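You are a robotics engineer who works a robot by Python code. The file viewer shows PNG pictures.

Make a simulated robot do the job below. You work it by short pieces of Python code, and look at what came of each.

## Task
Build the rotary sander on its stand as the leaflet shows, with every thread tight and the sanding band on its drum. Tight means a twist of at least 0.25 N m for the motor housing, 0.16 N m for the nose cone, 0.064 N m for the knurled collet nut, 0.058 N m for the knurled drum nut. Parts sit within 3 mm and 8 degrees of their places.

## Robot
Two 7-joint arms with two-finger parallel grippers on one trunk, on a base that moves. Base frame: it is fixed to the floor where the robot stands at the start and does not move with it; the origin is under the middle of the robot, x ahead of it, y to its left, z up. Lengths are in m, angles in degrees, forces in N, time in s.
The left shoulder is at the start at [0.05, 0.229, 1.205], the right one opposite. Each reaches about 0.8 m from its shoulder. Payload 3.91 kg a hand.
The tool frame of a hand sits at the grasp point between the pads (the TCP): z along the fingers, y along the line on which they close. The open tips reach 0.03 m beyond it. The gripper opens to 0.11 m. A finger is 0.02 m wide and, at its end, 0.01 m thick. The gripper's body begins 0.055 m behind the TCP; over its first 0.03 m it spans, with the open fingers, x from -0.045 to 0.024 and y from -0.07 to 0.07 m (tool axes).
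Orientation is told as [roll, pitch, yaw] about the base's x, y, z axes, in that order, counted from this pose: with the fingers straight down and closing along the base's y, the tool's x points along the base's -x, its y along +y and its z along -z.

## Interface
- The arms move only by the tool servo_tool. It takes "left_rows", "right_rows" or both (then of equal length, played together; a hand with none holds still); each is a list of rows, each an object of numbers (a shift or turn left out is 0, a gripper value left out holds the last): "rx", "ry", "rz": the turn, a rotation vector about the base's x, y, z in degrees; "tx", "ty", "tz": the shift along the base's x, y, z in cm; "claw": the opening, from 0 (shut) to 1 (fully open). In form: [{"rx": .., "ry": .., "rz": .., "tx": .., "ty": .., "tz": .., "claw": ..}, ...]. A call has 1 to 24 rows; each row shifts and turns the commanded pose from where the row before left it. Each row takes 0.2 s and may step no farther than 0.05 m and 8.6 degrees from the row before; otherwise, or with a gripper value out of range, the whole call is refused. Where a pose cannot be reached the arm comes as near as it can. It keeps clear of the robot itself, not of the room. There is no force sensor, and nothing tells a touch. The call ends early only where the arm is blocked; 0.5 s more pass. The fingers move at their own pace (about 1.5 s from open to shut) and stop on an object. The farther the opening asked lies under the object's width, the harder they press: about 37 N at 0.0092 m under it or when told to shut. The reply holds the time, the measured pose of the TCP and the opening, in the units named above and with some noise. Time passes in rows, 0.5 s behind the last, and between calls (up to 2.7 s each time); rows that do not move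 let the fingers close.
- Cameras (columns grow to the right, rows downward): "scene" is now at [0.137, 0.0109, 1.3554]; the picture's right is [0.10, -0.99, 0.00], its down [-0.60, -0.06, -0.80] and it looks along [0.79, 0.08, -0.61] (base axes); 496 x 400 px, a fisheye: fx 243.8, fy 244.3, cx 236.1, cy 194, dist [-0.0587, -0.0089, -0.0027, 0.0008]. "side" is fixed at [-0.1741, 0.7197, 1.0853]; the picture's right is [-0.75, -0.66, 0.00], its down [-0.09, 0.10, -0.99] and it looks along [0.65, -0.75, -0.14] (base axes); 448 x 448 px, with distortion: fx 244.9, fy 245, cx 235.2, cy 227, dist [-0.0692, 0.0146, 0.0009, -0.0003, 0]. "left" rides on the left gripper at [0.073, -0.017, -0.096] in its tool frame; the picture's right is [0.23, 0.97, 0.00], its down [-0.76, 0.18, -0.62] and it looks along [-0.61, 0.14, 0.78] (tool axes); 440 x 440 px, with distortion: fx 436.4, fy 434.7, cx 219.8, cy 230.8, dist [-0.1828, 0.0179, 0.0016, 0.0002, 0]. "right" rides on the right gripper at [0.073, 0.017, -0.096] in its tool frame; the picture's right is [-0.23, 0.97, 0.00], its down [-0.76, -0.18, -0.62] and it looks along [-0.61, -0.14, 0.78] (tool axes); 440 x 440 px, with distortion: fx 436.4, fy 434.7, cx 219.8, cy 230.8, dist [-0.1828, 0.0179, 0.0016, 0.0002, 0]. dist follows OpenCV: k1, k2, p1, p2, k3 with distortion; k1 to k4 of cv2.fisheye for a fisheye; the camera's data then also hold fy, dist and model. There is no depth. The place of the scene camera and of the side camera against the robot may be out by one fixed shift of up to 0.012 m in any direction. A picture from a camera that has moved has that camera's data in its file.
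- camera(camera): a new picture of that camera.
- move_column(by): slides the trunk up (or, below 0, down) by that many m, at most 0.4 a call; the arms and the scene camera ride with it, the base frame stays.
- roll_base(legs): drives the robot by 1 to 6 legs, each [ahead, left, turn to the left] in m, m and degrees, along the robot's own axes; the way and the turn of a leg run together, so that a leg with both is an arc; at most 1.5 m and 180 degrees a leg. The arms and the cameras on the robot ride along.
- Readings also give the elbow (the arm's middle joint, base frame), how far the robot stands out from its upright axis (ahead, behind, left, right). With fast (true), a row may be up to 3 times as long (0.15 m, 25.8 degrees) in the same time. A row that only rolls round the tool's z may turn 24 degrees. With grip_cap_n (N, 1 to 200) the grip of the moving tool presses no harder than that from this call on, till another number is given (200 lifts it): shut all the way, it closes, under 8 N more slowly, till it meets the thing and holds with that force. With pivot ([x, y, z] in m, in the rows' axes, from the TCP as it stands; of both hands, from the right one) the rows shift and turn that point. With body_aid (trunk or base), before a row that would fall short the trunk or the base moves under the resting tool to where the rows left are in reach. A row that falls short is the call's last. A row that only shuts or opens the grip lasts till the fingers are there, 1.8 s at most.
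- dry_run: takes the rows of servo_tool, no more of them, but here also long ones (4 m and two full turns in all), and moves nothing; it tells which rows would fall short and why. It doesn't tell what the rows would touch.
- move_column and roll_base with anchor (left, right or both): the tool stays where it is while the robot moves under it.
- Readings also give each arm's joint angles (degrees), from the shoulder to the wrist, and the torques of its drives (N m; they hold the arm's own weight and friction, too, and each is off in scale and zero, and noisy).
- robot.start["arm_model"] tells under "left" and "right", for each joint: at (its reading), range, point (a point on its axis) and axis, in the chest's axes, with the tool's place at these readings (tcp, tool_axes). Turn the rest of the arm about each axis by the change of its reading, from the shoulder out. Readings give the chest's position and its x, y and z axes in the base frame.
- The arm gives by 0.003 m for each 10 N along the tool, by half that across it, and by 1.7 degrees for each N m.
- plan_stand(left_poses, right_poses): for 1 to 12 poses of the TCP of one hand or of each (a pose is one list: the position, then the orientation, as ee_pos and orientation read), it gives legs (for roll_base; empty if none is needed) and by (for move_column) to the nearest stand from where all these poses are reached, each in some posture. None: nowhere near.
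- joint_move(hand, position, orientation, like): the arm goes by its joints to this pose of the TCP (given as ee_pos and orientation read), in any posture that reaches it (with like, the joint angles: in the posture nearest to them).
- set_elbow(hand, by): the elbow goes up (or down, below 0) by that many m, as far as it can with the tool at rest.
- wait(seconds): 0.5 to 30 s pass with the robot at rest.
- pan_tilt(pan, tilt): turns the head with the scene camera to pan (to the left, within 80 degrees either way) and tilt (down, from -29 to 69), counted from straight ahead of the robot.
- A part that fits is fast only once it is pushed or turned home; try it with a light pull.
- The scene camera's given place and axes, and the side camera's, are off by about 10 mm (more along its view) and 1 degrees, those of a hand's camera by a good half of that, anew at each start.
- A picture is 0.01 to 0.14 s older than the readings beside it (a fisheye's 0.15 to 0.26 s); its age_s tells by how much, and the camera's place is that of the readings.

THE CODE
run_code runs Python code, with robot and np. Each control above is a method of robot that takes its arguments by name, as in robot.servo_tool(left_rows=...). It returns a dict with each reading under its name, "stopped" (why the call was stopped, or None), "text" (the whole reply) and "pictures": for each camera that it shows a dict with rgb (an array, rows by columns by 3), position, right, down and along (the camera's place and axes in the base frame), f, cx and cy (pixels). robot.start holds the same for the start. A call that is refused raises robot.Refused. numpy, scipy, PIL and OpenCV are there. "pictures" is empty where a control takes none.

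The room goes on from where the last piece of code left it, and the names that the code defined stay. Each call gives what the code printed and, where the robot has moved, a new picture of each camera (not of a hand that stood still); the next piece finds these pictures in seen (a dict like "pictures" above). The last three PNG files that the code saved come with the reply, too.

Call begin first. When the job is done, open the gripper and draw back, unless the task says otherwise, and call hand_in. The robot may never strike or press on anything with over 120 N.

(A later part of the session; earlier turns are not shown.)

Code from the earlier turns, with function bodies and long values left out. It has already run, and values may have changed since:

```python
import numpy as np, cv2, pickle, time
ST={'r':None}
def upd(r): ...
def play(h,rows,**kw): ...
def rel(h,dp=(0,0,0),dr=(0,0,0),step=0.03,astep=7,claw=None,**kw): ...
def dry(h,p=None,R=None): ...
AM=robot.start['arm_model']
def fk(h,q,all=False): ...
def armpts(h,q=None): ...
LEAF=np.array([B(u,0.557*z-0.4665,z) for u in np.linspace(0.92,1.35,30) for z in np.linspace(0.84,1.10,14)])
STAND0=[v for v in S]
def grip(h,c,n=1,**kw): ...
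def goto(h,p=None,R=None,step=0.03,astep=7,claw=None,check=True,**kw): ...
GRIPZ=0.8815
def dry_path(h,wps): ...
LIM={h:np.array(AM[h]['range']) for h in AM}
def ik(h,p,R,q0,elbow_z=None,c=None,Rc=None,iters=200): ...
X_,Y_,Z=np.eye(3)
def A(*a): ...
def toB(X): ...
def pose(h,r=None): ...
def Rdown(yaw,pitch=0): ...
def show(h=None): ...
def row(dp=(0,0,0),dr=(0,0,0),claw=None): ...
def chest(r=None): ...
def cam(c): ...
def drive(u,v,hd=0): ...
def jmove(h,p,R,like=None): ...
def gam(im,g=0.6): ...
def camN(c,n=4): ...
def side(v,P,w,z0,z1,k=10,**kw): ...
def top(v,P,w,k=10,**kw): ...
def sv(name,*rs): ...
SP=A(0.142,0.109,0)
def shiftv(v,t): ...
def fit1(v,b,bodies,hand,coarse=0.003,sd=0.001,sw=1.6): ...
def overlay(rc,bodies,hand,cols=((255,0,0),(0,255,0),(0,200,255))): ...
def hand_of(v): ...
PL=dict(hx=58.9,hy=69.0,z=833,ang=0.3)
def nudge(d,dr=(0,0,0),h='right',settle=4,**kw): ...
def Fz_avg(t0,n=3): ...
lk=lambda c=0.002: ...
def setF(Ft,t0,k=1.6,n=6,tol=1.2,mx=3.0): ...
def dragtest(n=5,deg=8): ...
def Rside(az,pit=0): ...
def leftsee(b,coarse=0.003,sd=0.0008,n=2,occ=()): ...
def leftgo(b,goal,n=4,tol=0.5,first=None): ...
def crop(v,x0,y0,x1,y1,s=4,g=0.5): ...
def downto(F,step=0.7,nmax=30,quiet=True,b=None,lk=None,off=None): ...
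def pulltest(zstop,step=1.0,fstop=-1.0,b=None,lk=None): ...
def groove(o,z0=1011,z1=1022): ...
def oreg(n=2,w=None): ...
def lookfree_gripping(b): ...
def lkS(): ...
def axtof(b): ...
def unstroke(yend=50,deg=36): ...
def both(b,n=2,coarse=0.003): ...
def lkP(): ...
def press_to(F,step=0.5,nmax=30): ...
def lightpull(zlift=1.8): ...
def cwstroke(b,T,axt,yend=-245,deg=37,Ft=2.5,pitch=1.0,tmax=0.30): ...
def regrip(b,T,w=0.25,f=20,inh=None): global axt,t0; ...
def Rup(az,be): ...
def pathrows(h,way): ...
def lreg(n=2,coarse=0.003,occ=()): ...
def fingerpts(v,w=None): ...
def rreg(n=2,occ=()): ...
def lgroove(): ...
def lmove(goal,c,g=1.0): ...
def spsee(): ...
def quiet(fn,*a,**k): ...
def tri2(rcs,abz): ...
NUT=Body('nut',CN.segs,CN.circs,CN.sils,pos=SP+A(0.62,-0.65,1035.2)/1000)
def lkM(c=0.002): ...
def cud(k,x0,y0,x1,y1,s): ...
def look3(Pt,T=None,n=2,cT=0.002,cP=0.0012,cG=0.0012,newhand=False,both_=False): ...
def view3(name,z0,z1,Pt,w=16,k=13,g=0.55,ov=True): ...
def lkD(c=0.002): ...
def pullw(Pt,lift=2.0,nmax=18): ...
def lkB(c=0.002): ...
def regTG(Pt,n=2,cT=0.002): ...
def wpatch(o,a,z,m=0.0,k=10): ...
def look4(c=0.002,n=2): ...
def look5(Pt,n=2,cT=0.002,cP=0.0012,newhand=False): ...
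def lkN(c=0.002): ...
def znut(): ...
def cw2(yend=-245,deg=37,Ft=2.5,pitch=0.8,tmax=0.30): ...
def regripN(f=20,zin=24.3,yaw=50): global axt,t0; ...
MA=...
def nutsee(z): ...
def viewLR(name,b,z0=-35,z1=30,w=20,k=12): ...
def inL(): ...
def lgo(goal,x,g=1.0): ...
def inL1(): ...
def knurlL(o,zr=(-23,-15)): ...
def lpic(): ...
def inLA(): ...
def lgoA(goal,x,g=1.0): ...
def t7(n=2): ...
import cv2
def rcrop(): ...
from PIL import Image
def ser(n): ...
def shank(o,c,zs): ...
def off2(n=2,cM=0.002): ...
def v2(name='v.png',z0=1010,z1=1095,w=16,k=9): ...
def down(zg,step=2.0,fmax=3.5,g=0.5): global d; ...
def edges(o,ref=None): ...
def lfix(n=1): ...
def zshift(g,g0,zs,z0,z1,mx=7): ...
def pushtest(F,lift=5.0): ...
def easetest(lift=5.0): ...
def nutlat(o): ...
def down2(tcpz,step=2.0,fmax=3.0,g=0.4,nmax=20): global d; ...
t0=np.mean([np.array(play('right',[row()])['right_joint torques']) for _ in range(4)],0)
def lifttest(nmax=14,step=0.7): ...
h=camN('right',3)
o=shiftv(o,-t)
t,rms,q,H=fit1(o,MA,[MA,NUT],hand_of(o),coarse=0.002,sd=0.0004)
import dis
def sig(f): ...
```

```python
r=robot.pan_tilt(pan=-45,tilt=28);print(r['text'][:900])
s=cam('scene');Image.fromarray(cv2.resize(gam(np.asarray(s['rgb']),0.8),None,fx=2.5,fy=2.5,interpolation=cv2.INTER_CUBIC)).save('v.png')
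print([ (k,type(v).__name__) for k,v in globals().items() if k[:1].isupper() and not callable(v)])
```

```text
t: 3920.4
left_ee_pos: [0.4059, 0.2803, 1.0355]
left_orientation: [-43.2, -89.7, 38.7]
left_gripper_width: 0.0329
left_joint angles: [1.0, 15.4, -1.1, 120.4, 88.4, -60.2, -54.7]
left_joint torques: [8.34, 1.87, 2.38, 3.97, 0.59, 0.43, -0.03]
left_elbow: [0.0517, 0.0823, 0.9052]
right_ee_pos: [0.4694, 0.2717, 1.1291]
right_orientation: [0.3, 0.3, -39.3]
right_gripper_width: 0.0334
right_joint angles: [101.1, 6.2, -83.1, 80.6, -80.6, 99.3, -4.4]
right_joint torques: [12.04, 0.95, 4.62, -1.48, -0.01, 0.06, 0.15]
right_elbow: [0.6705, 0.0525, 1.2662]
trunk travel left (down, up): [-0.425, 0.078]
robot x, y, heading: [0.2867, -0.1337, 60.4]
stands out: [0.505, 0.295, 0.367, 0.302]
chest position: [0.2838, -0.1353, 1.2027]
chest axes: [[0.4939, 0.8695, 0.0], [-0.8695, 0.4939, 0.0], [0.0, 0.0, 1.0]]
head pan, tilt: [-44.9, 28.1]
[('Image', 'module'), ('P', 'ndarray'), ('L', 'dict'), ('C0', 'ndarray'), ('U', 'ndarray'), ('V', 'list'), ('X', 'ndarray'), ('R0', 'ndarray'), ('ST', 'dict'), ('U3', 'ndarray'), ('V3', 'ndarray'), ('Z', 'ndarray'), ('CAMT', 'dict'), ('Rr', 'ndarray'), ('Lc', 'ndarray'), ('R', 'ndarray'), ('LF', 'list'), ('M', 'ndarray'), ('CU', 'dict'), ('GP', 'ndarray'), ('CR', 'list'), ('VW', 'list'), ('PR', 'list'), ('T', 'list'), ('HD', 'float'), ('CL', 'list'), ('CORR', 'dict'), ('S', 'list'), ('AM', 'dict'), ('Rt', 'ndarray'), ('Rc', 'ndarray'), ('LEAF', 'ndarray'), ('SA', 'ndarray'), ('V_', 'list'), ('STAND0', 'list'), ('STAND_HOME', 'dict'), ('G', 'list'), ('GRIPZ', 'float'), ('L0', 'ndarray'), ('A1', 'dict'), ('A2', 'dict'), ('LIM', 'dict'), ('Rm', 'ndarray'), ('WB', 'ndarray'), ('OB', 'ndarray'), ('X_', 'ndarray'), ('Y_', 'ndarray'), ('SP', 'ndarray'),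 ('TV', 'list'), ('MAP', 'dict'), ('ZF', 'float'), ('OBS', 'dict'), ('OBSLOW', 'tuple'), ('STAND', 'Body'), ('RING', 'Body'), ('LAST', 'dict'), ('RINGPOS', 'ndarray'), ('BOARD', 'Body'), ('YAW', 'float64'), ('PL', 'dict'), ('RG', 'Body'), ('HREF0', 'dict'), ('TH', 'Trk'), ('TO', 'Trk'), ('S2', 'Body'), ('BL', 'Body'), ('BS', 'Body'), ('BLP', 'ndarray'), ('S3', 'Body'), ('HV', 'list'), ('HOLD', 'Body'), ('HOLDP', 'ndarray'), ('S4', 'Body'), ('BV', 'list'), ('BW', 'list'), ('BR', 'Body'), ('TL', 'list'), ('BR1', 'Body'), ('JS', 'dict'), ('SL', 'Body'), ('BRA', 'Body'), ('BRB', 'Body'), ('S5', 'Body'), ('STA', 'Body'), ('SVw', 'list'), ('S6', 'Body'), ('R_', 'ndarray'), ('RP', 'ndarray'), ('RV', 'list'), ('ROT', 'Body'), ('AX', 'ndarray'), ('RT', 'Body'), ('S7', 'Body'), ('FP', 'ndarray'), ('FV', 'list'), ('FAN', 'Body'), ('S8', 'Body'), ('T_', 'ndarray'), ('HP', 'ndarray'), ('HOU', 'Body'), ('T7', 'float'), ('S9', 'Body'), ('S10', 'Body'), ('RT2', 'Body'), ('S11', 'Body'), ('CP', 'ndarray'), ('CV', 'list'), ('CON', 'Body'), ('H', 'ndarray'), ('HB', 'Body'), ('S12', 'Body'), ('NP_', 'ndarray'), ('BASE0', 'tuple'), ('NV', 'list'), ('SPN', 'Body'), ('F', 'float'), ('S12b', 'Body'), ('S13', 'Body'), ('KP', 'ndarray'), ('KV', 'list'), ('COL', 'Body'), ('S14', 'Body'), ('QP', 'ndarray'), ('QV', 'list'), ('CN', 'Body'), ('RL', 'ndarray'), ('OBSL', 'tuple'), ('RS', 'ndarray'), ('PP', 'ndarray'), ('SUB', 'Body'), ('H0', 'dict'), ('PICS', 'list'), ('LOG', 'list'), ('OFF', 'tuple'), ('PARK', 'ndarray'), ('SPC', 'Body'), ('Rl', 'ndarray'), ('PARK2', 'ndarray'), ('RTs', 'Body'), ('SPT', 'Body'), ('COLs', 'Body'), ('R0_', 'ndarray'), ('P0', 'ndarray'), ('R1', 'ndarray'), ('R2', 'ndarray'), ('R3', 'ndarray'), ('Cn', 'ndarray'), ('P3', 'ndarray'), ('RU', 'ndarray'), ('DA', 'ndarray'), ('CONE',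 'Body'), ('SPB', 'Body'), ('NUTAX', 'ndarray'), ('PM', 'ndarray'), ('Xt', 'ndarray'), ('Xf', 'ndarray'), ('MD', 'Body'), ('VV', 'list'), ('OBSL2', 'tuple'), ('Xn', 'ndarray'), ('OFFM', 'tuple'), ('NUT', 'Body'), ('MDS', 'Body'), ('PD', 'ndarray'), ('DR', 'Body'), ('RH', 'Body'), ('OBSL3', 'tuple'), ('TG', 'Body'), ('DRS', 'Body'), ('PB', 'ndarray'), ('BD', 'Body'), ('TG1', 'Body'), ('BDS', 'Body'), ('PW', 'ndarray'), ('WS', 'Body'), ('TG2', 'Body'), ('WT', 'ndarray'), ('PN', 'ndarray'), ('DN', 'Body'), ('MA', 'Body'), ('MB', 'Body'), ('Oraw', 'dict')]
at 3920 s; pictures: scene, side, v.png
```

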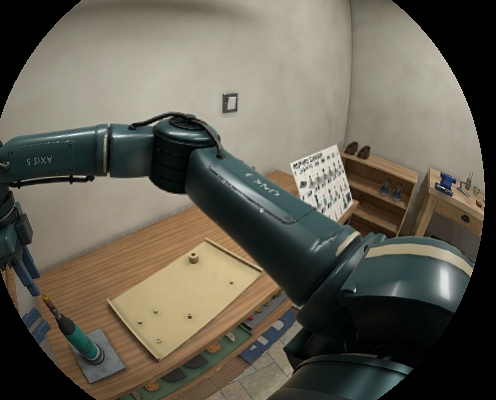

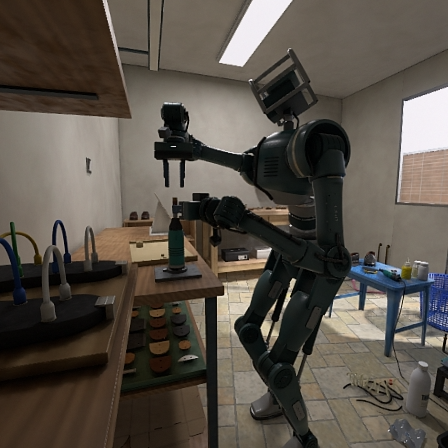

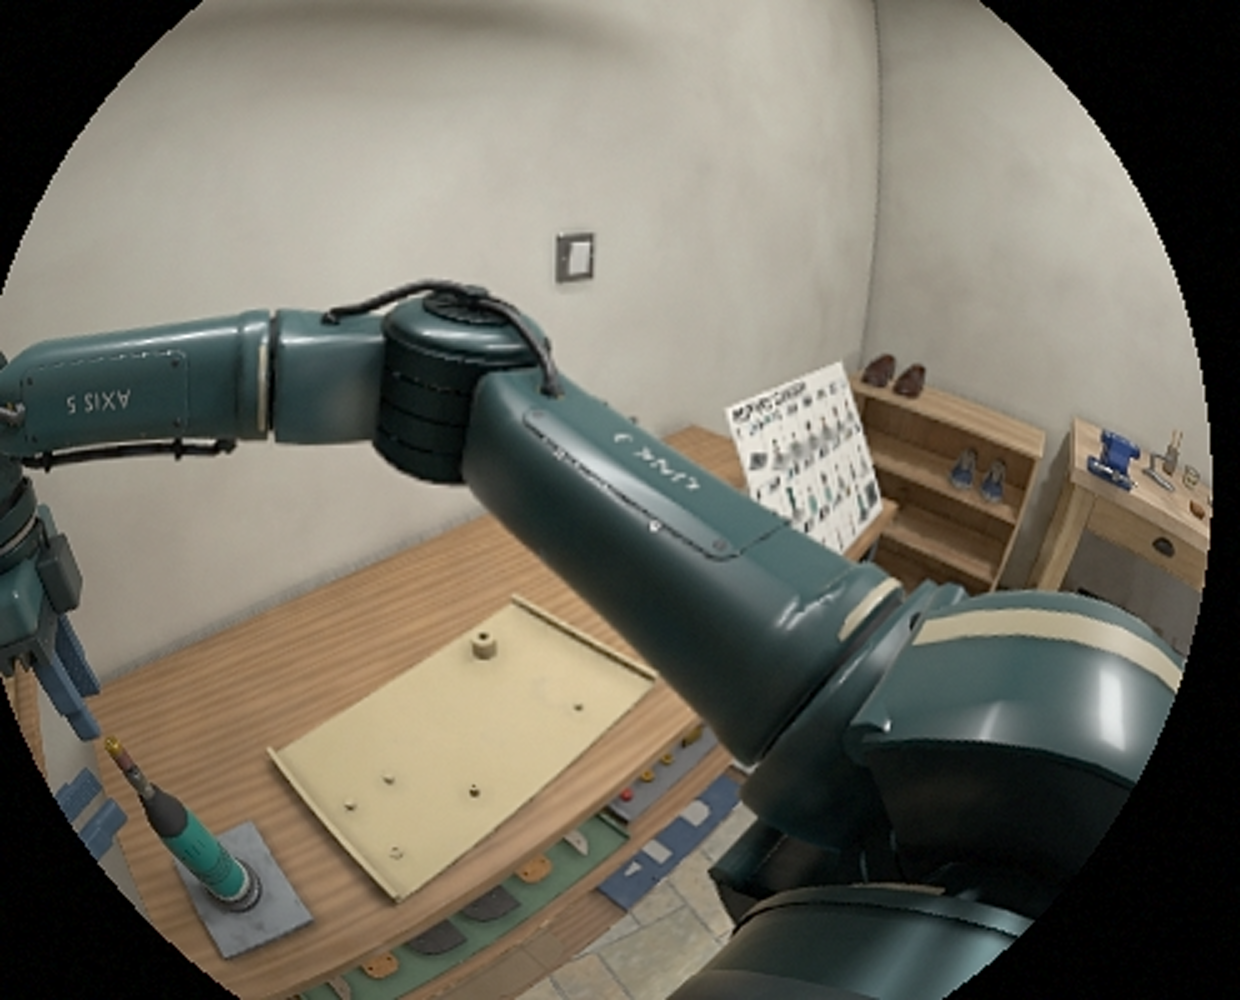

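```python
upd(robot.pan_tilt(pan=0,tilt=40))
print(PL,GRIPZ,STAND0)
LB=toB(LEAF);print(LB.min(0),LB.max(0),LB[0],LB[13],LB[-14],LB[-1])
m=AM['left'];print(np.round(np.array(m['point']),3),np.round(np.array(m['axis']),2),m['at'],m['range'],m['tcp'])
print(LIM['left'])
print(np.round(armpts('left'),3),chest())
dis.dis(ik)
```

```text
.1941, 0.6234]), 'along': array([ 0.6084,  0.137 , -0.7817]), 'f': 436.4, 'cx': 219.8, 'cy': 230.8, 'fy': 434.7, 'dist': array([-0.1828,  0.0179,  0.0016,  0.0002,  0.    ]), 'model': 'radial', 'age_s': 0.11, 'rgb': array([[[117,  88,  60],
        [119,  88,  60],
        [118,  87,  58],
        ...,
        [208, 160, 112],
        [206, 159, 110],
        [208, 161, 112]],

       [[119,  90,  61],
        [119,  89,  59],
        [120,  89,  59],
        ...,
        [206, 159, 110],
        [208, 162, 113],
        [209, 162, 113]],

       [[119,  89,  59],
        [120,  89,  59],
        [122,  91,  60],
        ...,
        [206, 160, 110],
        [208, 162, 112],
        [210, 163, 113]],

       ...,

       [[ 51,  57,  56],
        [ 52,  57,  57],
        [ 52,  57,  57],
        ...,
        [ 45,  49,  48],
        [ 45,  50,  48],
        [ 45,  48,  47]],

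       [[ 52,  57,  56],
        [ 52,  57,  56],
        [ 53,  58,  58],
        ...,
        [ 46,  51,  49],
        [ 47,  51,  50],
        [ 45,  48,  47]],

       [[ 51,  56,  55],
        [ 53,  58,  56],
        [ 53,  58,  57],
        ...,
        [ 46,  50,  48],
        [ 46,  49,  48],
        [ 46,  48,  48]]], shape=(440, 440, 3), dtype=uint8), 'name': 'left', 'raw': (array([ 1.4027, -0.0159,  1.1274]), array([[-0.2382,  0.7596,  0.6051],
       [ 0.9712,  0.1916,  0.1419],
       [-0.0081,  0.6215, -0.7834]])), 'tcp': (array([1.4762, 0.0012, 1.0305]), array([[-0.9999, -0.014 , -0.0016],
       [-0.014 ,  0.9999, -0.007 ],
       [ 0.0017, -0.007 , -1.    ]])), 'q': [-53.5, 117.2, 22.6, 73.1, 118.1, -64.2, -10.0], 'w': 0.1103}, {'position': array([ 1.3954, -0.0141,  1.052 ]), 'right': array([-0.2387,  0.9711, -0.0037]), 'down': array([0.7575, 0.1886, 0.625 ]), 'along': array([ 0.6076,  0.1463, -0.7806]), 'f': 436.4, 'cx': 219.8, 'cy': 230.8, 'fy': 434.7, 'dist': array([-0.1828,  0.0179,  0.0016,  0.0002,  0.    ]), 'model': 'radial', 'age_s': 0.128, 'rgb': array([[[117,  86,  58],
        [119,  88,  59],
        [117,  86,  58],
        ...,
        [190, 149, 103],
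        [191, 150, 103],
        [191, 150, 103]],

       [[119,  88,  59],
        [118,  88,  59],
        [116,  86,  57],
        ...,
        [190, 150, 104],
        [189, 149, 103],
        [189, 149, 103]],

       [[119,  89,  60],
        [118,  88,  59],
        [116,  86,  57],
        ...,
        [188, 148, 103],
        [187, 147, 103],
        [186, 145, 101]],

       ...,

       [[ 44,  47,  47],
        [ 43,  46,  46],
        [ 42,  45,  46],
        ...,
        [ 41,  45,  43],
        [ 41,  44,  43],
        [ 42,  45,  44]],

       [[ 45,  47,  48],
        [ 44,  47,  48],
        [ 45,  49,  49],
        ...,
        [ 42,  46,  44],
        [ 42,  45,  43],
        [ 41,  44,  43]],

       [[ 46,  49,  50],
        [ 45,  48,  48],
        [ 45,  48,  48],
        ...,
        [ 41,  44,  41],
        [ 42,  45,  43],
        [ 42,  46,  43]]], shape=(440, 440, 3), dtype=uint8), 'name': 'left', 'raw': (array([ 1.3904, -0.0216,  1.0561]), array([[-0.2398,  0.7598,  0.6043],
       [ 0.9708,  0.1861,  0.1513],
       [ 0.0025,  0.623 , -0.7822]])), 'tcp': (array([ 1.4632, -0.0042,  0.9595]), array([[-0.9999, -0.0122, -0.0018],
       [-0.0122,  0.9999,  0.0017],
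       [ 0.0017,  0.0017, -1.    ]])), 'q': [-64.2, 117.5, 23.4, 73.6, 118.2, -54.0, -9.2], 'w': 0.1103}, {'position': array([1.4202, 0.0463, 1.0442]), 'right': array([ 0.4422,  0.8969, -0.0045]), 'down': array([ 0.6964, -0.3402,  0.6319]), 'along': array([ 0.5652, -0.2826, -0.7751]), 'f': 436.4, 'cx': 219.8, 'cy': 230.8, 'fy': 434.7, 'dist': array([-0.1828,  0.0179,  0.0016,  0.0002,  0.    ]), 'model': 'radial', 'age_s': 0.114, 'rgb': array([[[128,  99,  73],
        [130, 101,  75],
        [130, 101,  74],
        ...,
        [165, 127,  88],
        [164, 127,  88],
        [163, 128,  88]],

       [[131, 101,  75],
        [129, 100,  73],
        [130, 101,  75],
        ...,
        [165, 128,  88],
        [163, 126,  87],
        [163, 127,  88]],

       [[130, 100,  74],
        [129,  99,  73],
        [128,  99,  73],
        ...,
        [164, 127,  88],
        [163, 127,  87],
        [163, 127,  87]],

       ...,

       [[ 49,  51,  52],
        [ 50,  52,  52],
        [ 49,  51,  51],
        ...,
        [ 42,  46,  44],
        [ 43,  47,  45],
        [ 43,  46,  44]],

       [[ 51,  53,  53],
        [ 50,  52,  52],
        [ 50,  53,  53],
        ...,
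        [ 42,  46,  43],
        [ 42,  46,  44],
        [ 42,  45,  43]],

       [[ 50,  53,  52],
        [ 49,  53,  52],
        [ 49,  52,  53],
        ...,
        [ 41,  46,  44],
        [ 41,  45,  43],
        [ 41,  45,  43]]], shape=(440, 440, 3), dtype=uint8), 'name': 'left', 'raw': (array([1.4115, 0.0438, 1.0482]), array([[ 0.4411,  0.6966,  0.5659],
       [ 0.8974, -0.3436, -0.2767],
       [ 0.0017,  0.6299, -0.7767]])), 'tcp': (array([1.4793, 0.0101, 0.9527]), array([[-0.7738,  0.6334,  0.009 ],
       [ 0.6334,  0.7739, -0.0028],
       [-0.0087,  0.0035, -1.    ]])), 'q': [-66.5, 127.7, 10.7, 65.1, 140.5, -48.3, -62.0], 'w': 0.1103}, {'position': array([ 1.4309, -0.0603,  1.0414]), 'right': array([-0.7532,  0.6578, -0.0054]), 'down': array([0.5132, 0.5928, 0.6207]), 'along': array([ 0.4115,  0.4648, -0.784 ]), 'f': 436.4, 'cx': 219.8, 'cy': 230.8, 'fy': 434.7, 'dist': array([-0.1828,  0.0179,  0.0016,  0.0002,  0.    ]), 'model': 'radial', 'age_s': 0.117, 'rgb': array([[[131,  98,  67],
        [130,  98,  67],
        [131,  98,  68],
        ...,
        [173, 136,  97],
        [175, 138,  98],
        [174, 137,  97]],

       [[132,  99,  68],
        [133, 100,  69],
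        [134, 101,  70],
        ...,
        [174, 137,  98],
        [175, 138,  99],
        [175, 137,  98]],

       [[135, 101,  70],
        [135, 102,  71],
        [135, 102,  71],
        ...,
        [174, 137,  98],
        [175, 137,  98],
        [175, 137,  98]],

       ...,

       [[ 59,  65,  64],
        [ 57,  64,  63],
        [ 57,  65,  64],
        ...,
        [ 54,  60,  60],
        [ 54,  60,  60],
        [ 55,  60,  60]],

       [[ 56,  62,  62],
        [ 57,  64,  64],
        [ 57,  65,  64],
        ...,
        [ 56,  61,  61],
        [ 56,  61,  61],
        [ 55,  60,  60]],

       [[ 55,  62,  62],
        [ 56,  62,  62],
        [ 57,  64,  63],
        ...,
        [ 58,  63,  62],
        [ 56,  61,  60],
        [ 56,  61,  61]]], shape=(440, 440, 3), dtype=uint8), 'name': 'left', 'raw': (array([ 1.4311, -0.0693,  1.0456]), array([[-0.754 ,  0.5164,  0.406 ],
       [ 0.6569,  0.592 ,  0.4669],
       [ 0.0008,  0.6187, -0.7856]])), 'tcp': (array([ 1.4792, -0.0142,  0.9491]), array([[-0.8111, -0.585 , -0.0022],
       [-0.5849,  0.811 , -0.0059],
       [ 0.0052, -0.0035, -1.    ]])), 'q': [-64.0, 130.1, 7.6, 70.6, 140.8, -45.5, 16.8], 'w': 0.1103}]
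[0.92   0.0014 0.84  ] [1.35   0.1462 1.1   ] [0.92   0.0014 0.84  ] [0.92   0.1462 1.1   ] [1.35   0.0014 0.84  ] [1.35   0.1462 1.1   ]
[[0.05  0.165 0.   ]
 [0.05  0.229 0.   ]
 [0.098 0.302 0.03 ]
 [0.227 0.463 0.103]
 [0.284 0.383 0.096]
 [0.366 0.198 0.069]
 [0.366 0.198 0.014]] [[ 0.   -1.    0.  ]
 [-0.53  0.    0.85]
 [-0.52 -0.79 -0.33]
 [ 0.23  0.24 -0.94]
 [-0.41  0.9   0.13]
 [-0.91 -0.41 -0.  ]
 [ 0.   -0.    1.  ]] [122.31, 52.22, -113.16, 123.24, 107.9, -82.4, 65.91] [[-66.0, 170.0], [-23.0, 147.0], [-147.0, 147.0], [2.0, 144.0], [-164.0, 164.0], [-115.0, 115.0], [-172.0, 172.0]] [0.3664, 0.1985, -0.1211]
[[ -66.  170.]
 [ -23.  147.]
 [-147.  147.]
 [   2.  144.]
 [-164.  164.]
 [-115.  115.]
 [-172.  172.]]
Traceback (most recent call last):
  File "code378", line 6, in <module>
    print(np.round(armpts('left'),3),chest())
          ~~~~~~~~^^^^^^^^^^^^^^^^^^
ValueError: setting an array element with a sequence. The requested array has an inhomogeneous shape after 1 dimensions. The detected shape was (2,) + inhomogeneous part.
at 3922 s; pictures: scene, side
```

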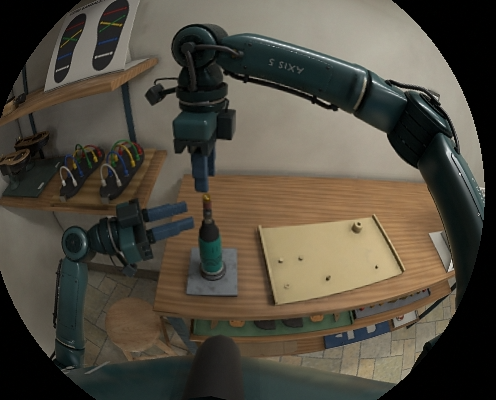

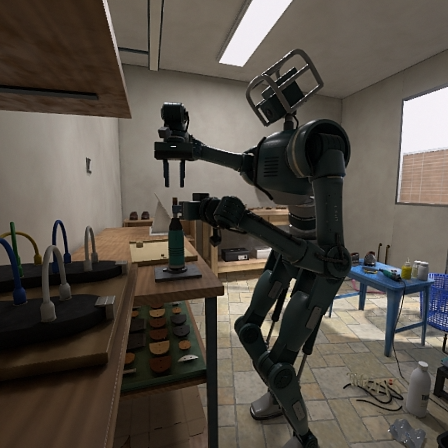

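```python
print(PL,GRIPZ)
Image.fromarray(np.hstack([gam(np.asarray(v['rgb']),0.8) for v in STAND0[-4:]])).save('a.png')
h=camN('right',3);sv('v.png',top(h,A(SP[0],SP[1],0.833),100,4))
```

```text
{'hx': 58.9, 'hy': 69.0, 'z': 833, 'ang': 0.3} 0.8815
at 3922 s; pictures: a.png, v.png
```

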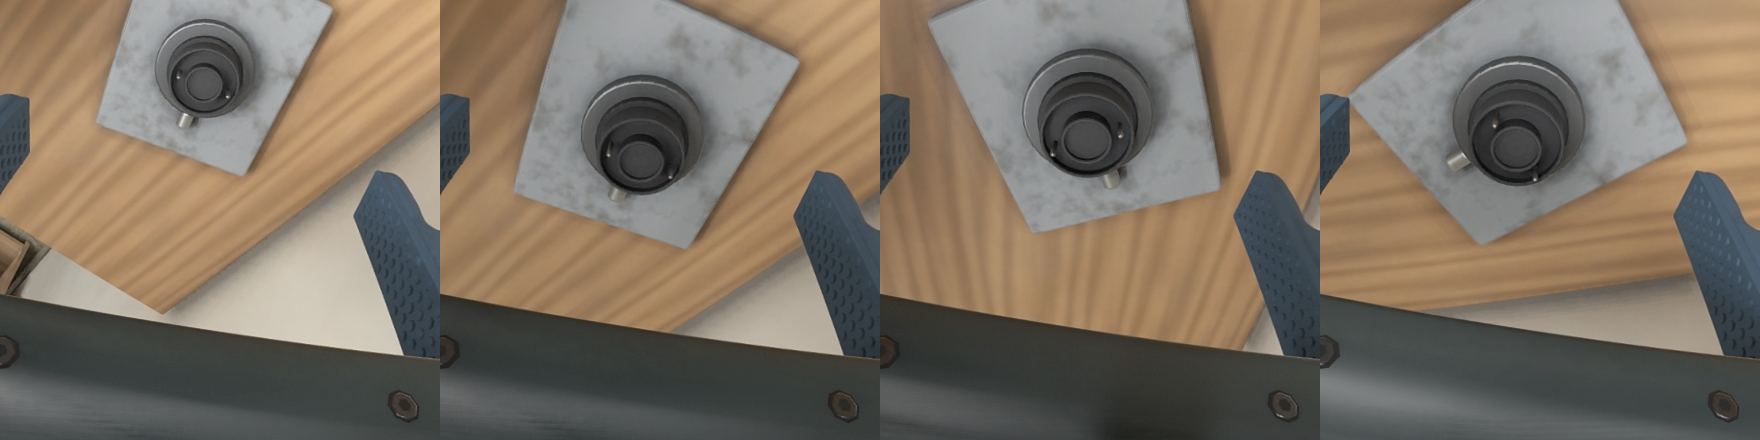

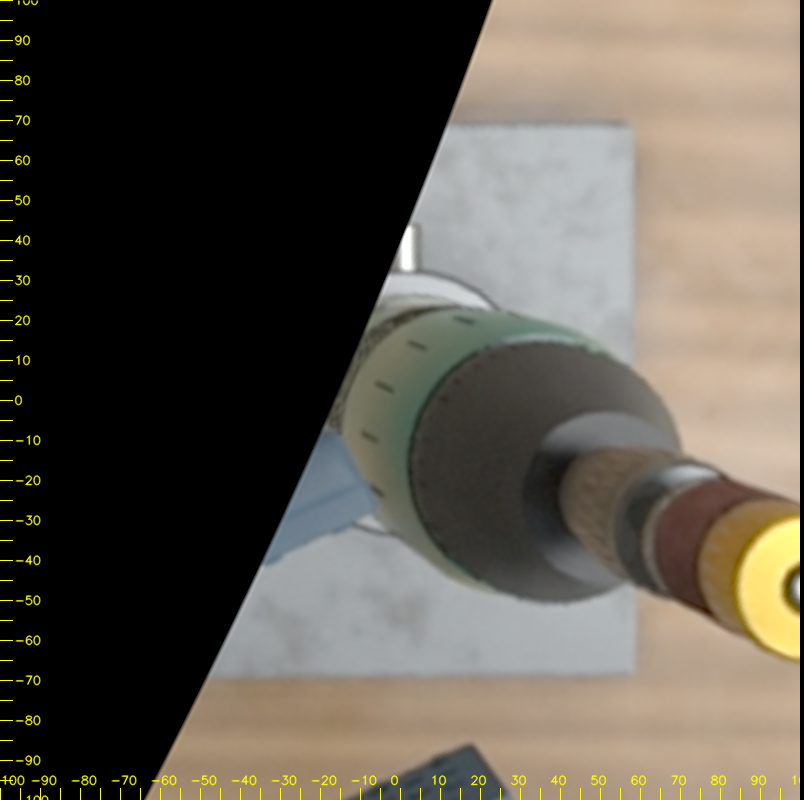

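```python
rel('right',Z*0.03,step=0.015)
rel('left',pose('left')[1]@A(0,0,-0.03),step=0.015)
drive(0.181,-0.58,0)
show()
c,Rc=chest();print(c,np.round(Rc,2))
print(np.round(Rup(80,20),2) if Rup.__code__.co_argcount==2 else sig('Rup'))
def iks(h,p,R,n=25,c=None,Rc=None,seed=0):
    rng=np.random.default_rng(seed);out=[]
    for i in range(n):
        q0=LIM[h][:,0]+rng.random(7)*(LIM[h][:,1]-LIM[h][:,0]);out.append(ik(h,p,R,q0,None,c,Rc))
    return out
print(iks('right',c+Rc@A(0.17,-0.30,-0.50),Rdown(0),2))
```

```text
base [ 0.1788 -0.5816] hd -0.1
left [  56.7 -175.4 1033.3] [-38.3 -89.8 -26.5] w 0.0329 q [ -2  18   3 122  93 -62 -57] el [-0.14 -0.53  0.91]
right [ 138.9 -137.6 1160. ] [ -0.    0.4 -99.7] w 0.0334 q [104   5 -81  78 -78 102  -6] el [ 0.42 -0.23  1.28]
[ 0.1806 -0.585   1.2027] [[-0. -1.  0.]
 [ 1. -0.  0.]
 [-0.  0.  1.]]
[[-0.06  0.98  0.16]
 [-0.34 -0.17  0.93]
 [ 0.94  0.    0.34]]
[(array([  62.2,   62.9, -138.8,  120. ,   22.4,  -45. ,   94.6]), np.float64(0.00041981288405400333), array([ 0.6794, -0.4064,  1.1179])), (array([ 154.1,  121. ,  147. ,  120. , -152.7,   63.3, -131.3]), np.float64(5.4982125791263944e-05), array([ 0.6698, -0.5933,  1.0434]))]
at 3926 s; pictures: scene, right, left, side
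```

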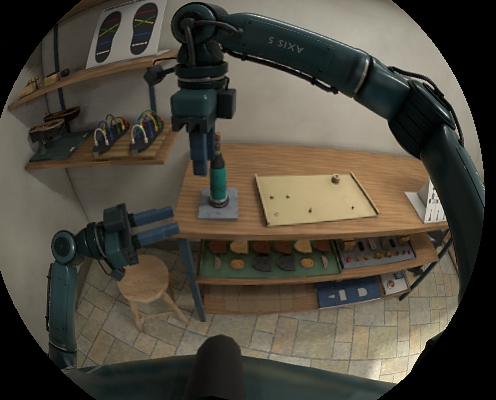

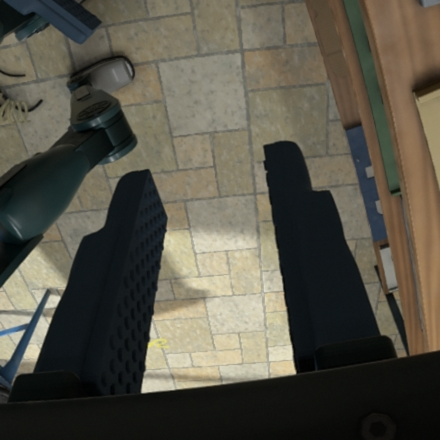

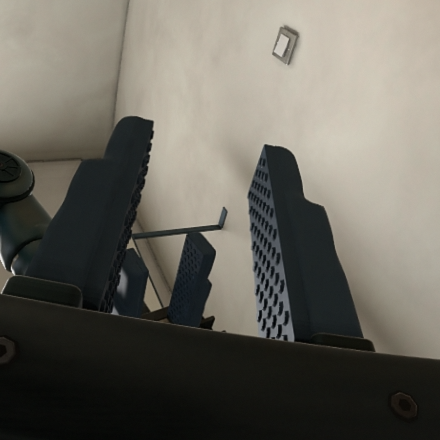

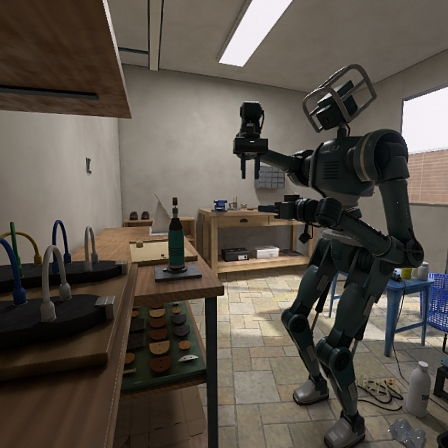

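```python
def fkc(h,q,c=None,Rc=None):
    if c is None: c,Rc=chest()
    p,Rt,pts,ax=fk(h,q,True);return c+Rc@p,Rc@Rt,np.array([c+Rc@x for x in pts])
print(AM['right']['at'],LIM['right'].tolist())
for q in ([-25,15,0,100,0,0,0],[-25,15,0,100,0,60,0],[-25,15,0,100,0,-60,0],[-20,18,0,75,0,-40,0],[-20,18,0,75,0,40,0],[-10,18,0,40,0,0,0]):
    p,R,pts=fkc('right',q);print(q,'tcp',np.round(Rc.T@(p-c),2),'z',np.round(Rc.T@R[:,2],2),'x',np.round(Rc.T@R[:,0],2),'el',np.round(Rc.T@(pts[3]-c),2),'wr',np.round(Rc.T@(pts[5]-c),2))
print(dry('right',A(0.47,-0.22,1.12),Rdown(-60)))
```

```text
[66.12, 46.0, -52.78, 123.07, -93.82, 115.0, -109.15] [[-66.0, 170.0], [-23.0, 147.0], [-147.0, 147.0], [2.0, 144.0], [-164.0, 164.0], [-115.0, 115.0], [-172.0, 172.0]]
[-25, 15, 0, 100, 0, 0, 0] tcp [ 0.41 -0.29 -0.43] z [ 0.96  0.04 -0.26] x [-0.24 -0.25 -0.94] el [-0.06 -0.31 -0.28] wr [ 0.23 -0.3  -0.38]
[-25, 15, 0, 100, 0, 60, 0] tcp [ 0.36 -0.25 -0.25] z [0.69 0.24 0.68] x [ 0.71 -0.09 -0.7 ] el [-0.06 -0.31 -0.28] wr [ 0.23 -0.3  -0.38]
[-25, 15, 0, 100, 0, -60, 0] tcp [ 0.28 -0.34 -0.56] z [ 0.27 -0.2  -0.94] x [-0.96 -0.17 -0.24] el [-0.06 -0.31 -0.28] wr [ 0.23 -0.3  -0.38]
[-20, 18, 0, 75, 0, -40, 0] tcp [ 0.26 -0.4  -0.64] z [ 0.27 -0.25 -0.93] x [-0.96 -0.18 -0.23] el [-0.03 -0.32 -0.28] wr [ 0.2  -0.35 -0.47]
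[-20, 18, 0, 75, 0, 40, 0] tcp [ 0.39 -0.33 -0.45] z [0.99 0.13 0.07] x [ 0.1  -0.28 -0.95] el [-0.03 -0.32 -0.28] wr [ 0.2  -0.35 -0.47]
[-10, 18, 0, 40, 0, 0, 0] tcp [ 0.25 -0.44 -0.71] z [ 0.51 -0.24 -0.83] x [-0.86 -0.2  -0.47] el [ 0.02 -0.32 -0.29] wr [ 0.15 -0.4  -0.55]
every row is in reach
at 3926 s; pictures: scene, side
```

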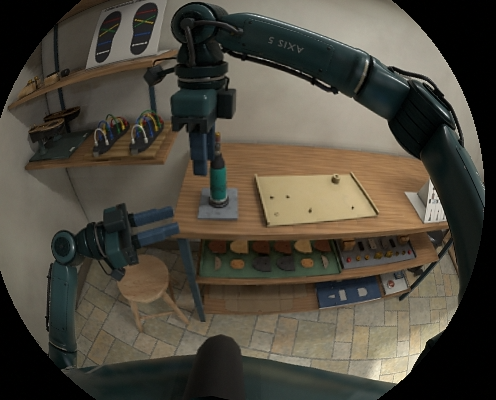

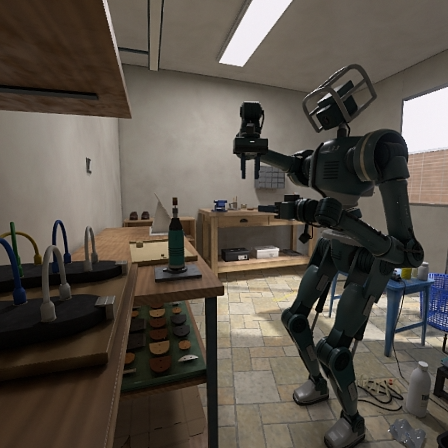

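```python
goto('right',A(0.47,-0.25,1.10),Rdown(-60));show('right')
for j7 in(90,-90):
    q=[-35,16,0,100,0,-60,j7];p,R,pts=fkc('right',q);print(q,np.round(Rc.T@(p-c),2),np.round(Rc.T@R[:,0],2))
    if (Rc.T@R[:,0])[1]<0: qq,pp,RR=q,p,R
try:
    r=jmove('right',pp,RR,like=qq)
except robot.Refused as e: print('refused',e)
show();print(ST['r']['stands out'])
```

```text
right [ 472.4 -250.5 1097.8] [  0.3  -0.1 -59.5] w 0.0334 q [ 96  74 -78 128 -78 103 -65] el [ 0.7  -0.43  1.22]
[-35, 16, 0, 100, 0, -60, 90] [ 0.18 -0.35 -0.59] [-0.16  0.96 -0.23]
[-35, 16, 0, 100, 0, -60, -90] [ 0.18 -0.35 -0.59] [ 0.16 -0.96  0.23]
left [  56.6 -176.  1033.4] [-33.8 -89.8 -31. ] w 0.0329 q [ -2  18   3 122  93 -62 -57] el [-0.14 -0.53  0.91]
right [ 524.8 -408.   616.7] [-3.9 13.2 99.4] w 0.0334 q [-35  18  -2 100   0 -60 -87] el [ 0.51 -0.69  0.95]
[0.447, 0.295, 0.38, 0.42]
at 3935 s; pictures: scene, right, left, side
```

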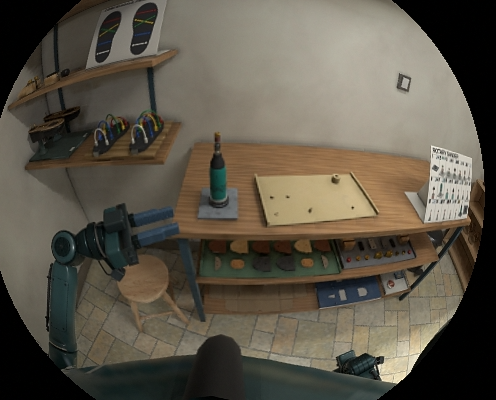

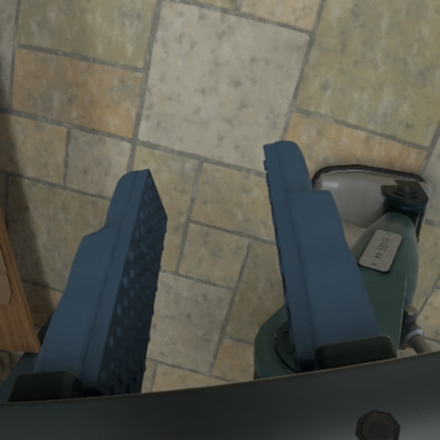

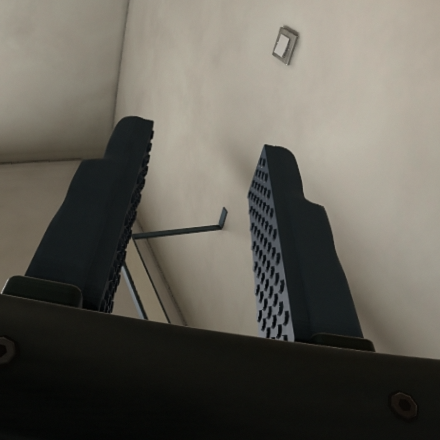

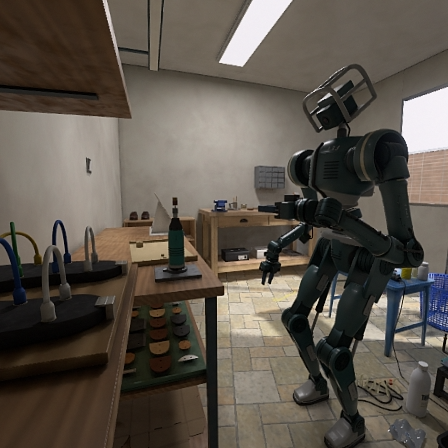

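```python
def Rcu(az,pit): return Rside(az,pit)@np.diag([-1.,-1.,1.])
GZ=0.900
def gp(uv,az,pit,back=0.010,z=None):
    R=Rcu(az,pit);return A(uv[0],uv[1],GZ if z is None else z)-R[:,2]*back,R
off=A(0,-0.25,0)
q=ST['r']['left_joint angles']
for nm,(p,R) in dict(pre=gp(SP,80,20,0.09),grasp=gp(SP,80,20),ext=gp((0.165,0.39),80,20)).items():
    for q0 in([0,18,0,110,93,-50,125],[0,18,0,110,-87,50,-55]):
        print(nm,[np.round(x,3) for x in ik('left',p+off,R,q0)])
print(dry_path('left',[(A(0.10,-0.20,1.03),Rside(70,0))]))
```

```text
pre [array([-39.1, -23. , -23.8, 131.6, -14.9, -29. , 161.5]), np.float64(0.0), array([ 0.08 , -0.699,  0.973])]
pre [array([ -16.1,   12.7,  -43.3,  131.5,  -43.3,  -53. , -139.4]), np.float64(0.0), array([-0.103, -0.606,  0.905])]
grasp [array([-21.8, -23. , -17.9, 117.2, -17. , -30.6, 168.7]), np.float64(0.0), array([ 0.078, -0.623,  0.933])]
grasp [array([  -2.5,   11.1,  -42.1,  117.2,  -37. ,  -51. , -135.4]), np.float64(0.0), array([-0.095, -0.534,  0.896])]
ext [array([ 39.4, -23. ,   8.5,  48.9, -15.4, -18.4, 172. ]), np.float64(8.222), array([ 0.07 , -0.339,  0.994])]
ext [array([  43.1,  -23. ,   18. ,   39.9, -164. ,   10. ,  -45.5]), np.float64(34.357), array([ 0.067, -0.325,  1.006])]
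every row is in reach
at 3935 s; pictures: scene, side
```

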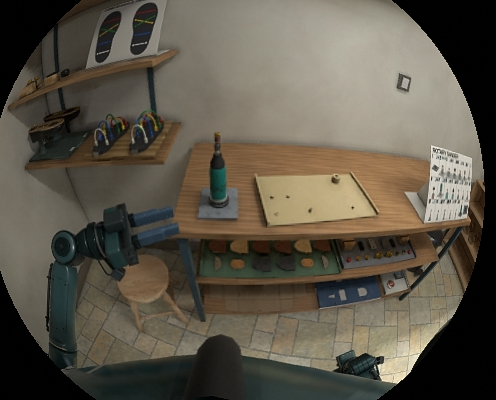

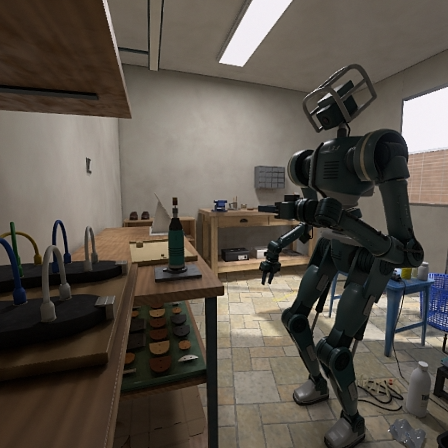

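```python
GZ=0.924
def gp(uv,az,pit=30,back=0.010,z=None):
    R=Rside(az,pit);return A(uv[0],uv[1],GZ if z is None else z)-R[:,2]*back,R
def chestat(u,v,hd,z=1.2027):
    a=np.radians(90+hd);return A(u,v-0.003,z),np.array([[np.cos(a),-np.sin(a),0],[np.sin(a),np.cos(a),0],[0,0,1]])
def segdist(a,b,P):
    d=b-a;t=np.clip((P-a)@d/(d@d),0,1);return np.linalg.norm(P-a-t[:,None]*d,axis=1).min()
def ev(nm,pR,cR,q0):
    q,e,el=ik('left',pR[0],pR[1],q0,None,cR[0],cR[1]);p,R,pts=fkc('left',q,*cR)
    print(nm,q,round(float(e),2),'el',np.round(el,2),'wr',np.round(pts[5],2),'leaf',np.round([segdist(pts[1],pts[3],LB),segdist(pts[3],pts[5],LB),segdist(pts[5],p,LB)],3));return q
q0=[0,15,-20,110,30,-40,0]
c0=chestat(0.181,-0.335,0)
q=ev('pre',gp(SP,80,30,0.08),c0,q0);q=ev('grasp',gp(SP,80),c0,q);q=ev('mid',gp((0.16,0.25),80),c0,q);q=ev('ext',gp((0.165,0.39),80),c0,q)
for ub,hd,az,uu in[(0.80,0,80,0.78),(0.75,-25,70,0.78),(0.70,-50,60,0.78),(0.62,-50,45,0.85),(0.68,-50,25,1.0),(0.78,-50,20,1.155),(0.82,-50,20,1.155)]:
    q=ev(f'{ub} {hd} {az} {uu}',gp((uu,0.38),az),chestat(ub,-0.34,hd),q)
```

```text
pre [-17.3  -8.3 -33.8 136.  -29.  -64.7   8.8] 0.0 el [ 0.01 -0.36  0.91] wr [ 0.1  -0.12  1.06] leaf [0.984 0.846 0.791]
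grasp [ -8.6  -9.4 -28.2 122.2 -24.5 -59.1  10.7] 0.0 el [ 0.01 -0.32  0.9 ] wr [ 0.11 -0.06  1.02] leaf [0.964 0.821 0.781]
mid [ 16.6 -13.1 -20.2  93.9 -17.7 -54.9  11.8] 0.0 el [ 0.03 -0.18  0.92] wr [0.13 0.08 1.02] leaf [0.914 0.79  0.778]
ext [ 45.  -14.1 -14.2  50.8 -13.5 -38.7  15.9] 0.0 el [ 0.03 -0.06  1.  ] wr [0.13 0.22 1.02] leaf [0.898 0.792 0.792]
0.8 0 80 0.78 [ 43.5 -13.6 -14.4  53.6 -12.9 -39.9  15.1] 0.0 el [ 0.65 -0.07  1.  ] wr [0.75 0.21 1.02] leaf [0.306 0.193 0.194]
0.75 -25 70 0.78 [ 27.    7.3  -2.1  83.7   0.8 -50.8   7.7] 0.0 el [ 0.6  -0.04  0.94] wr [0.72 0.22 1.02] leaf [0.336 0.223 0.223]
0.7 -50 60 0.78 [  5.5  22.   22.3 100.9  16.9 -53.6   2.9] 0.0 el [ 0.55 -0.01  0.92] wr [0.69 0.23 1.02] leaf [0.376 0.252 0.252]
0.62 -50 45 0.85 [ 23.5  19.    8.3  83.1  21.  -49.7  -7. ] 0.0 el [0.55 0.03 0.94] wr [0.73 0.26 1.02] leaf [0.373 0.235 0.235]
0.68 -50 25 1.0 [ 39.3  17.7   4.1  59.7  43.3 -48.6 -37.2] 0.0 el [0.66 0.07 0.99] wr [0.84 0.31 1.02] leaf [0.256 0.177 0.193]
0.78 -50 20 1.155 [ 51.   14.1   2.6  40.7  47.7 -45.  -49.1] 0.0 el [0.81 0.08 1.03] wr [0.99 0.32 1.02] leaf [0.112 0.069 0.19 ]
0.82 -50 20 1.155 [ 43.6  17.3   4.4  52.4  48.5 -50.  -46.3] 0.0 el [0.82 0.08 1.  ] wr [0.99 0.32 1.02] leaf [0.103 0.069 0.191]
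at 3935 s; pictures: none, as the robot has not moved
```

```python
res=[]
def ev2(pR,cR,q0,ez):
    q,e,el=ik('left',pR[0],pR[1],q0,ez,cR[0],cR[1]);p,R,pts=fkc('left',q,*cR)
    return q,e,el,pts,min(segdist(pts[1],pts[3],LB),segdist(pts[3],pts[5],LB),segdist(pts[5],p,LB))
for hd in(-45,-56,-70):
  for ub in(0.78,0.84,0.90):
    for az in(0,15):
      for ez in(1.06,1.12,1.18):
        q,e,el,pts,cl=ev2(gp((1.15,0.385),az),chestat(ub,-0.34,hd),[60,50,-60,60,100,-50,-45],ez)
        if e<0.5: res.append((round(cl,3),hd,ub,az,ez,q.tolist(),np.round(el,2).tolist()))
res.sort(reverse=True)
for r_ in res[:22]: print(r_)
```

```text
(np.float64(0.133), -70, 0.84, 0, 1.18, [47.7, 75.5, -70.4, 57.9, 164.0, -36.1, -89.5], [0.78, 0.19, 1.14])
(np.float64(0.133), -70, 0.78, 15, 1.12, [44.6, 69.3, -59.9, 64.0, 125.1, -16.9, -48.3], [0.74, 0.19, 1.12])
(np.float64(0.133), -70, 0.78, 0, 1.18, [61.6, 65.8, -83.6, 47.6, 164.0, -36.4, -87.2], [0.78, 0.19, 1.14])
(np.float64(0.133), -70, 0.78, 0, 1.12, [53.2, 64.9, -67.5, 47.6, 151.2, -37.9, -81.5], [0.77, 0.19, 1.12])
(np.float64(0.132), -70, 0.84, 0, 1.12, [31.8, 72.7, -45.6, 57.9, 148.2, -38.3, -81.5], [0.77, 0.19, 1.12])
(np.float64(0.132), -70, 0.78, 15, 1.06, [25.0, 58.9, -20.0, 64.0, 92.9, -29.9, -37.0], [0.74, 0.17, 1.06])
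(np.float64(0.131), -70, 0.78, 15, 1.18, [67.5, 71.1, -94.4, 64.0, 164.0, -12.0, -75.1], [0.75, 0.2, 1.16])
(np.float64(0.128), -70, 0.84, 15, 1.18, [48.2, 80.3, -74.8, 72.6, 164.0, -12.7, -79.2], [0.76, 0.19, 1.16])
(np.float64(0.128), -70, 0.84, 15, 1.12, [15.7, 74.9, -30.9, 72.6, 125.5, -18.0, -51.6], [0.75, 0.18, 1.12])
(np.float64(0.128), -70, 0.84, 15, 1.06, [5.3, 62.3, -2.7, 72.6, 96.5, -30.8, -39.8], [0.75, 0.16, 1.06])
(np.float64(0.128), -70, 0.84, 0, 1.06, [16.8, 60.4, -6.4, 57.9, 113.5, -48.9, -68.2], [0.78, 0.16, 1.06])
(np.float64(0.128), -70, 0.78, 0, 1.06, [34.2, 54.4, -17.9, 47.6, 108.3, -49.1, -68.0], [0.78, 0.16, 1.06])
(np.float64(0.123), -56, 0.84, 15, 1.12, [62.3, 57.1, -79.0, 59.8, 132.3, -19.2, -55.9], [0.75, 0.17, 1.12])
(np.float64(0.123), -56, 0.84, 15, 1.06, [42.8, 50.0, -39.0, 59.8, 96.3, -31.9, -42.6], [0.75, 0.15, 1.06])
(np.float64(0.123), -70, 0.9, 0, 1.18, [10.5, 81.1, -33.7, 64.2, 164.0, -38.2, -92.3], [0.79, 0.18, 1.15])
(np.float64(0.121), -56, 0.84, 15, 1.18, [75.0, 57.0, -102.0, 59.8, 164.0, -15.4, -76.3], [0.76, 0.18, 1.15])
(np.float64(0.121), -70, 0.9, 0, 1.12, [-1.3, 75.4, -12.0, 64.2, 147.0, -40.9, -83.2], [0.78, 0.18, 1.12])
(np.float64(0.119), -56, 0.9, 15, 1.06, [30.5, 57.3, -29.4, 68.6, 100.0, -32.7, -44.8], [0.76, 0.14, 1.06])
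(np.float64(0.118), -56, 0.9, 15, 1.18, [71.1, 67.1, -97.7, 68.6, 164.0, -16.0, -80.0], [0.77, 0.18, 1.16])
(np.float64(0.118), -56, 0.9, 15, 1.12, [51.5, 66.1, -68.0, 68.6, 131.7, -20.3, -58.1], [0.76, 0.17, 1.12])
(np.float64(0.118), -56, 0.9, 0, 1.18, [67.2, 61.8, -90.4, 52.5, 164.0, -39.9, -90.3], [0.79, 0.18, 1.14])
(np.float64(0.118), -56, 0.9, 0, 1.12, [58.2, 61.2, -73.6, 52.5, 150.4, -41.6, -84.1], [0.79, 0.17, 1.12])
at 3935 s; pictures: none, as the robot has not moved
```

```python
b=toB(A(*ST['r']['robot x, y, heading'][:2],0));print(b)
p,R=gp(SP,80,30,0.075);p=p+A(b[0]-0.181,b[1]+0.335,0)
print(dry('left',p,R))
goto('left',p,R,claw=0.7);show('left')
drive(0.181,-0.39,0);show('left')
o=camN('left',2);Image.fromarray(crop(o,0,0,440,440,2,0.7)).save('v.png')
```

```text
[ 0.1788 -0.582   0.    ]
left hand would fall short: row 8 (row 8: the arm would meet the robot's body; short by 0.01 m and 6.0 degrees; another posture of the arm reaches the last pose; with body_aid the robot looks for a place from which the rows are in reach)
Traceback (most recent call last):
  File "code386", line 4, in <module>
    goto('left',p,R,claw=0.7);show('left')
    ~~~~^^^^^^^^^^^^^^^^^^^^^
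  File "code29", line 6, in goto
    if 'every row' not in t: raise Stop(t)
                             ^^^^^^^^^^^^^
Stop: left hand would fall short: row 8 (row 8: the arm would meet the robot's body; short by 0.01 m and 6.0 degrees; another posture of the arm reaches the last pose; with body_aid the robot looks for a place from which the rows are in reach)
at 3935 s; pictures: scene, side
```

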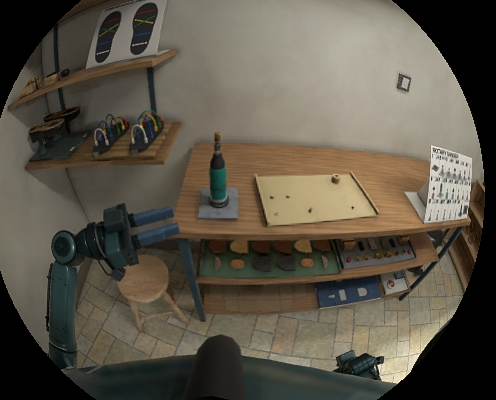

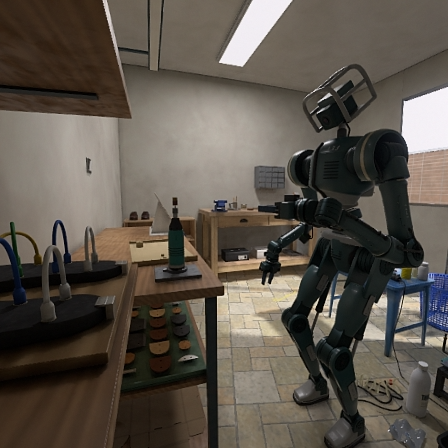

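```python
BP=(0.31,-0.43)
sh=A(b[0]-BP[0],b[1]-BP[1],0)
way=[(gp(SP,80,30,0.075)[0]+sh,Rside(80,30)),(gp(SP,80,30)[0]+sh,Rside(80,30)),(gp((0.165,0.295),80,30)[0]+sh,Rside(80,30))]
print(np.round(way[0][0],3))
print(dry('left',*way[0]));print(dry_path('left',way))
```

```text
[-0.001 -0.107  0.962]
every row is in reach
every row is in reach
at 3935 s; pictures: scene, side
```

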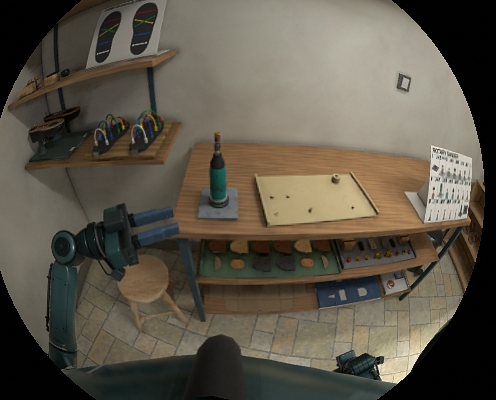

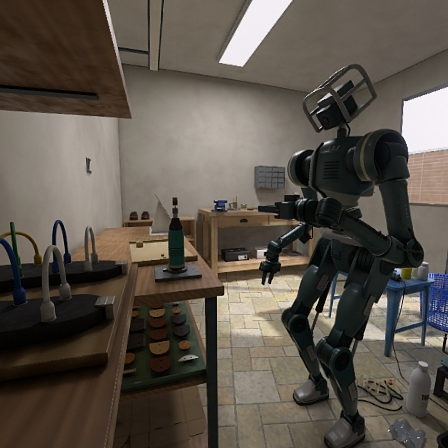

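```python
goto('left',*way[0],claw=0.7);show('left')
drive(BP[0],-0.57,0);drive(BP[0],BP[1],0);show('left')
o=camN('left',2);Image.fromarray(crop(o,0,0,440,440,2,0.7)).save('v.png')
```

```text
left [  -0.5 -106.8  962.4] [ -0.1 -59.9  -9.9] w 0.0771 q [ -1  -2  -3 128   5 -68  -7] el [-0.03 -0.52  0.9 ]
base [ 0.3106 -0.5674] hd 0.1
base [ 0.3123 -0.4332] hd -0.3
left [131.9  43.1 963. ] [ -0.2 -60.1 -10. ] w 0.0771 q [ -1  -2  -3 128   5 -68  -8] el [ 0.1  -0.37  0.89]
at 3940 s; pictures: scene, right, left, side, v.png
```

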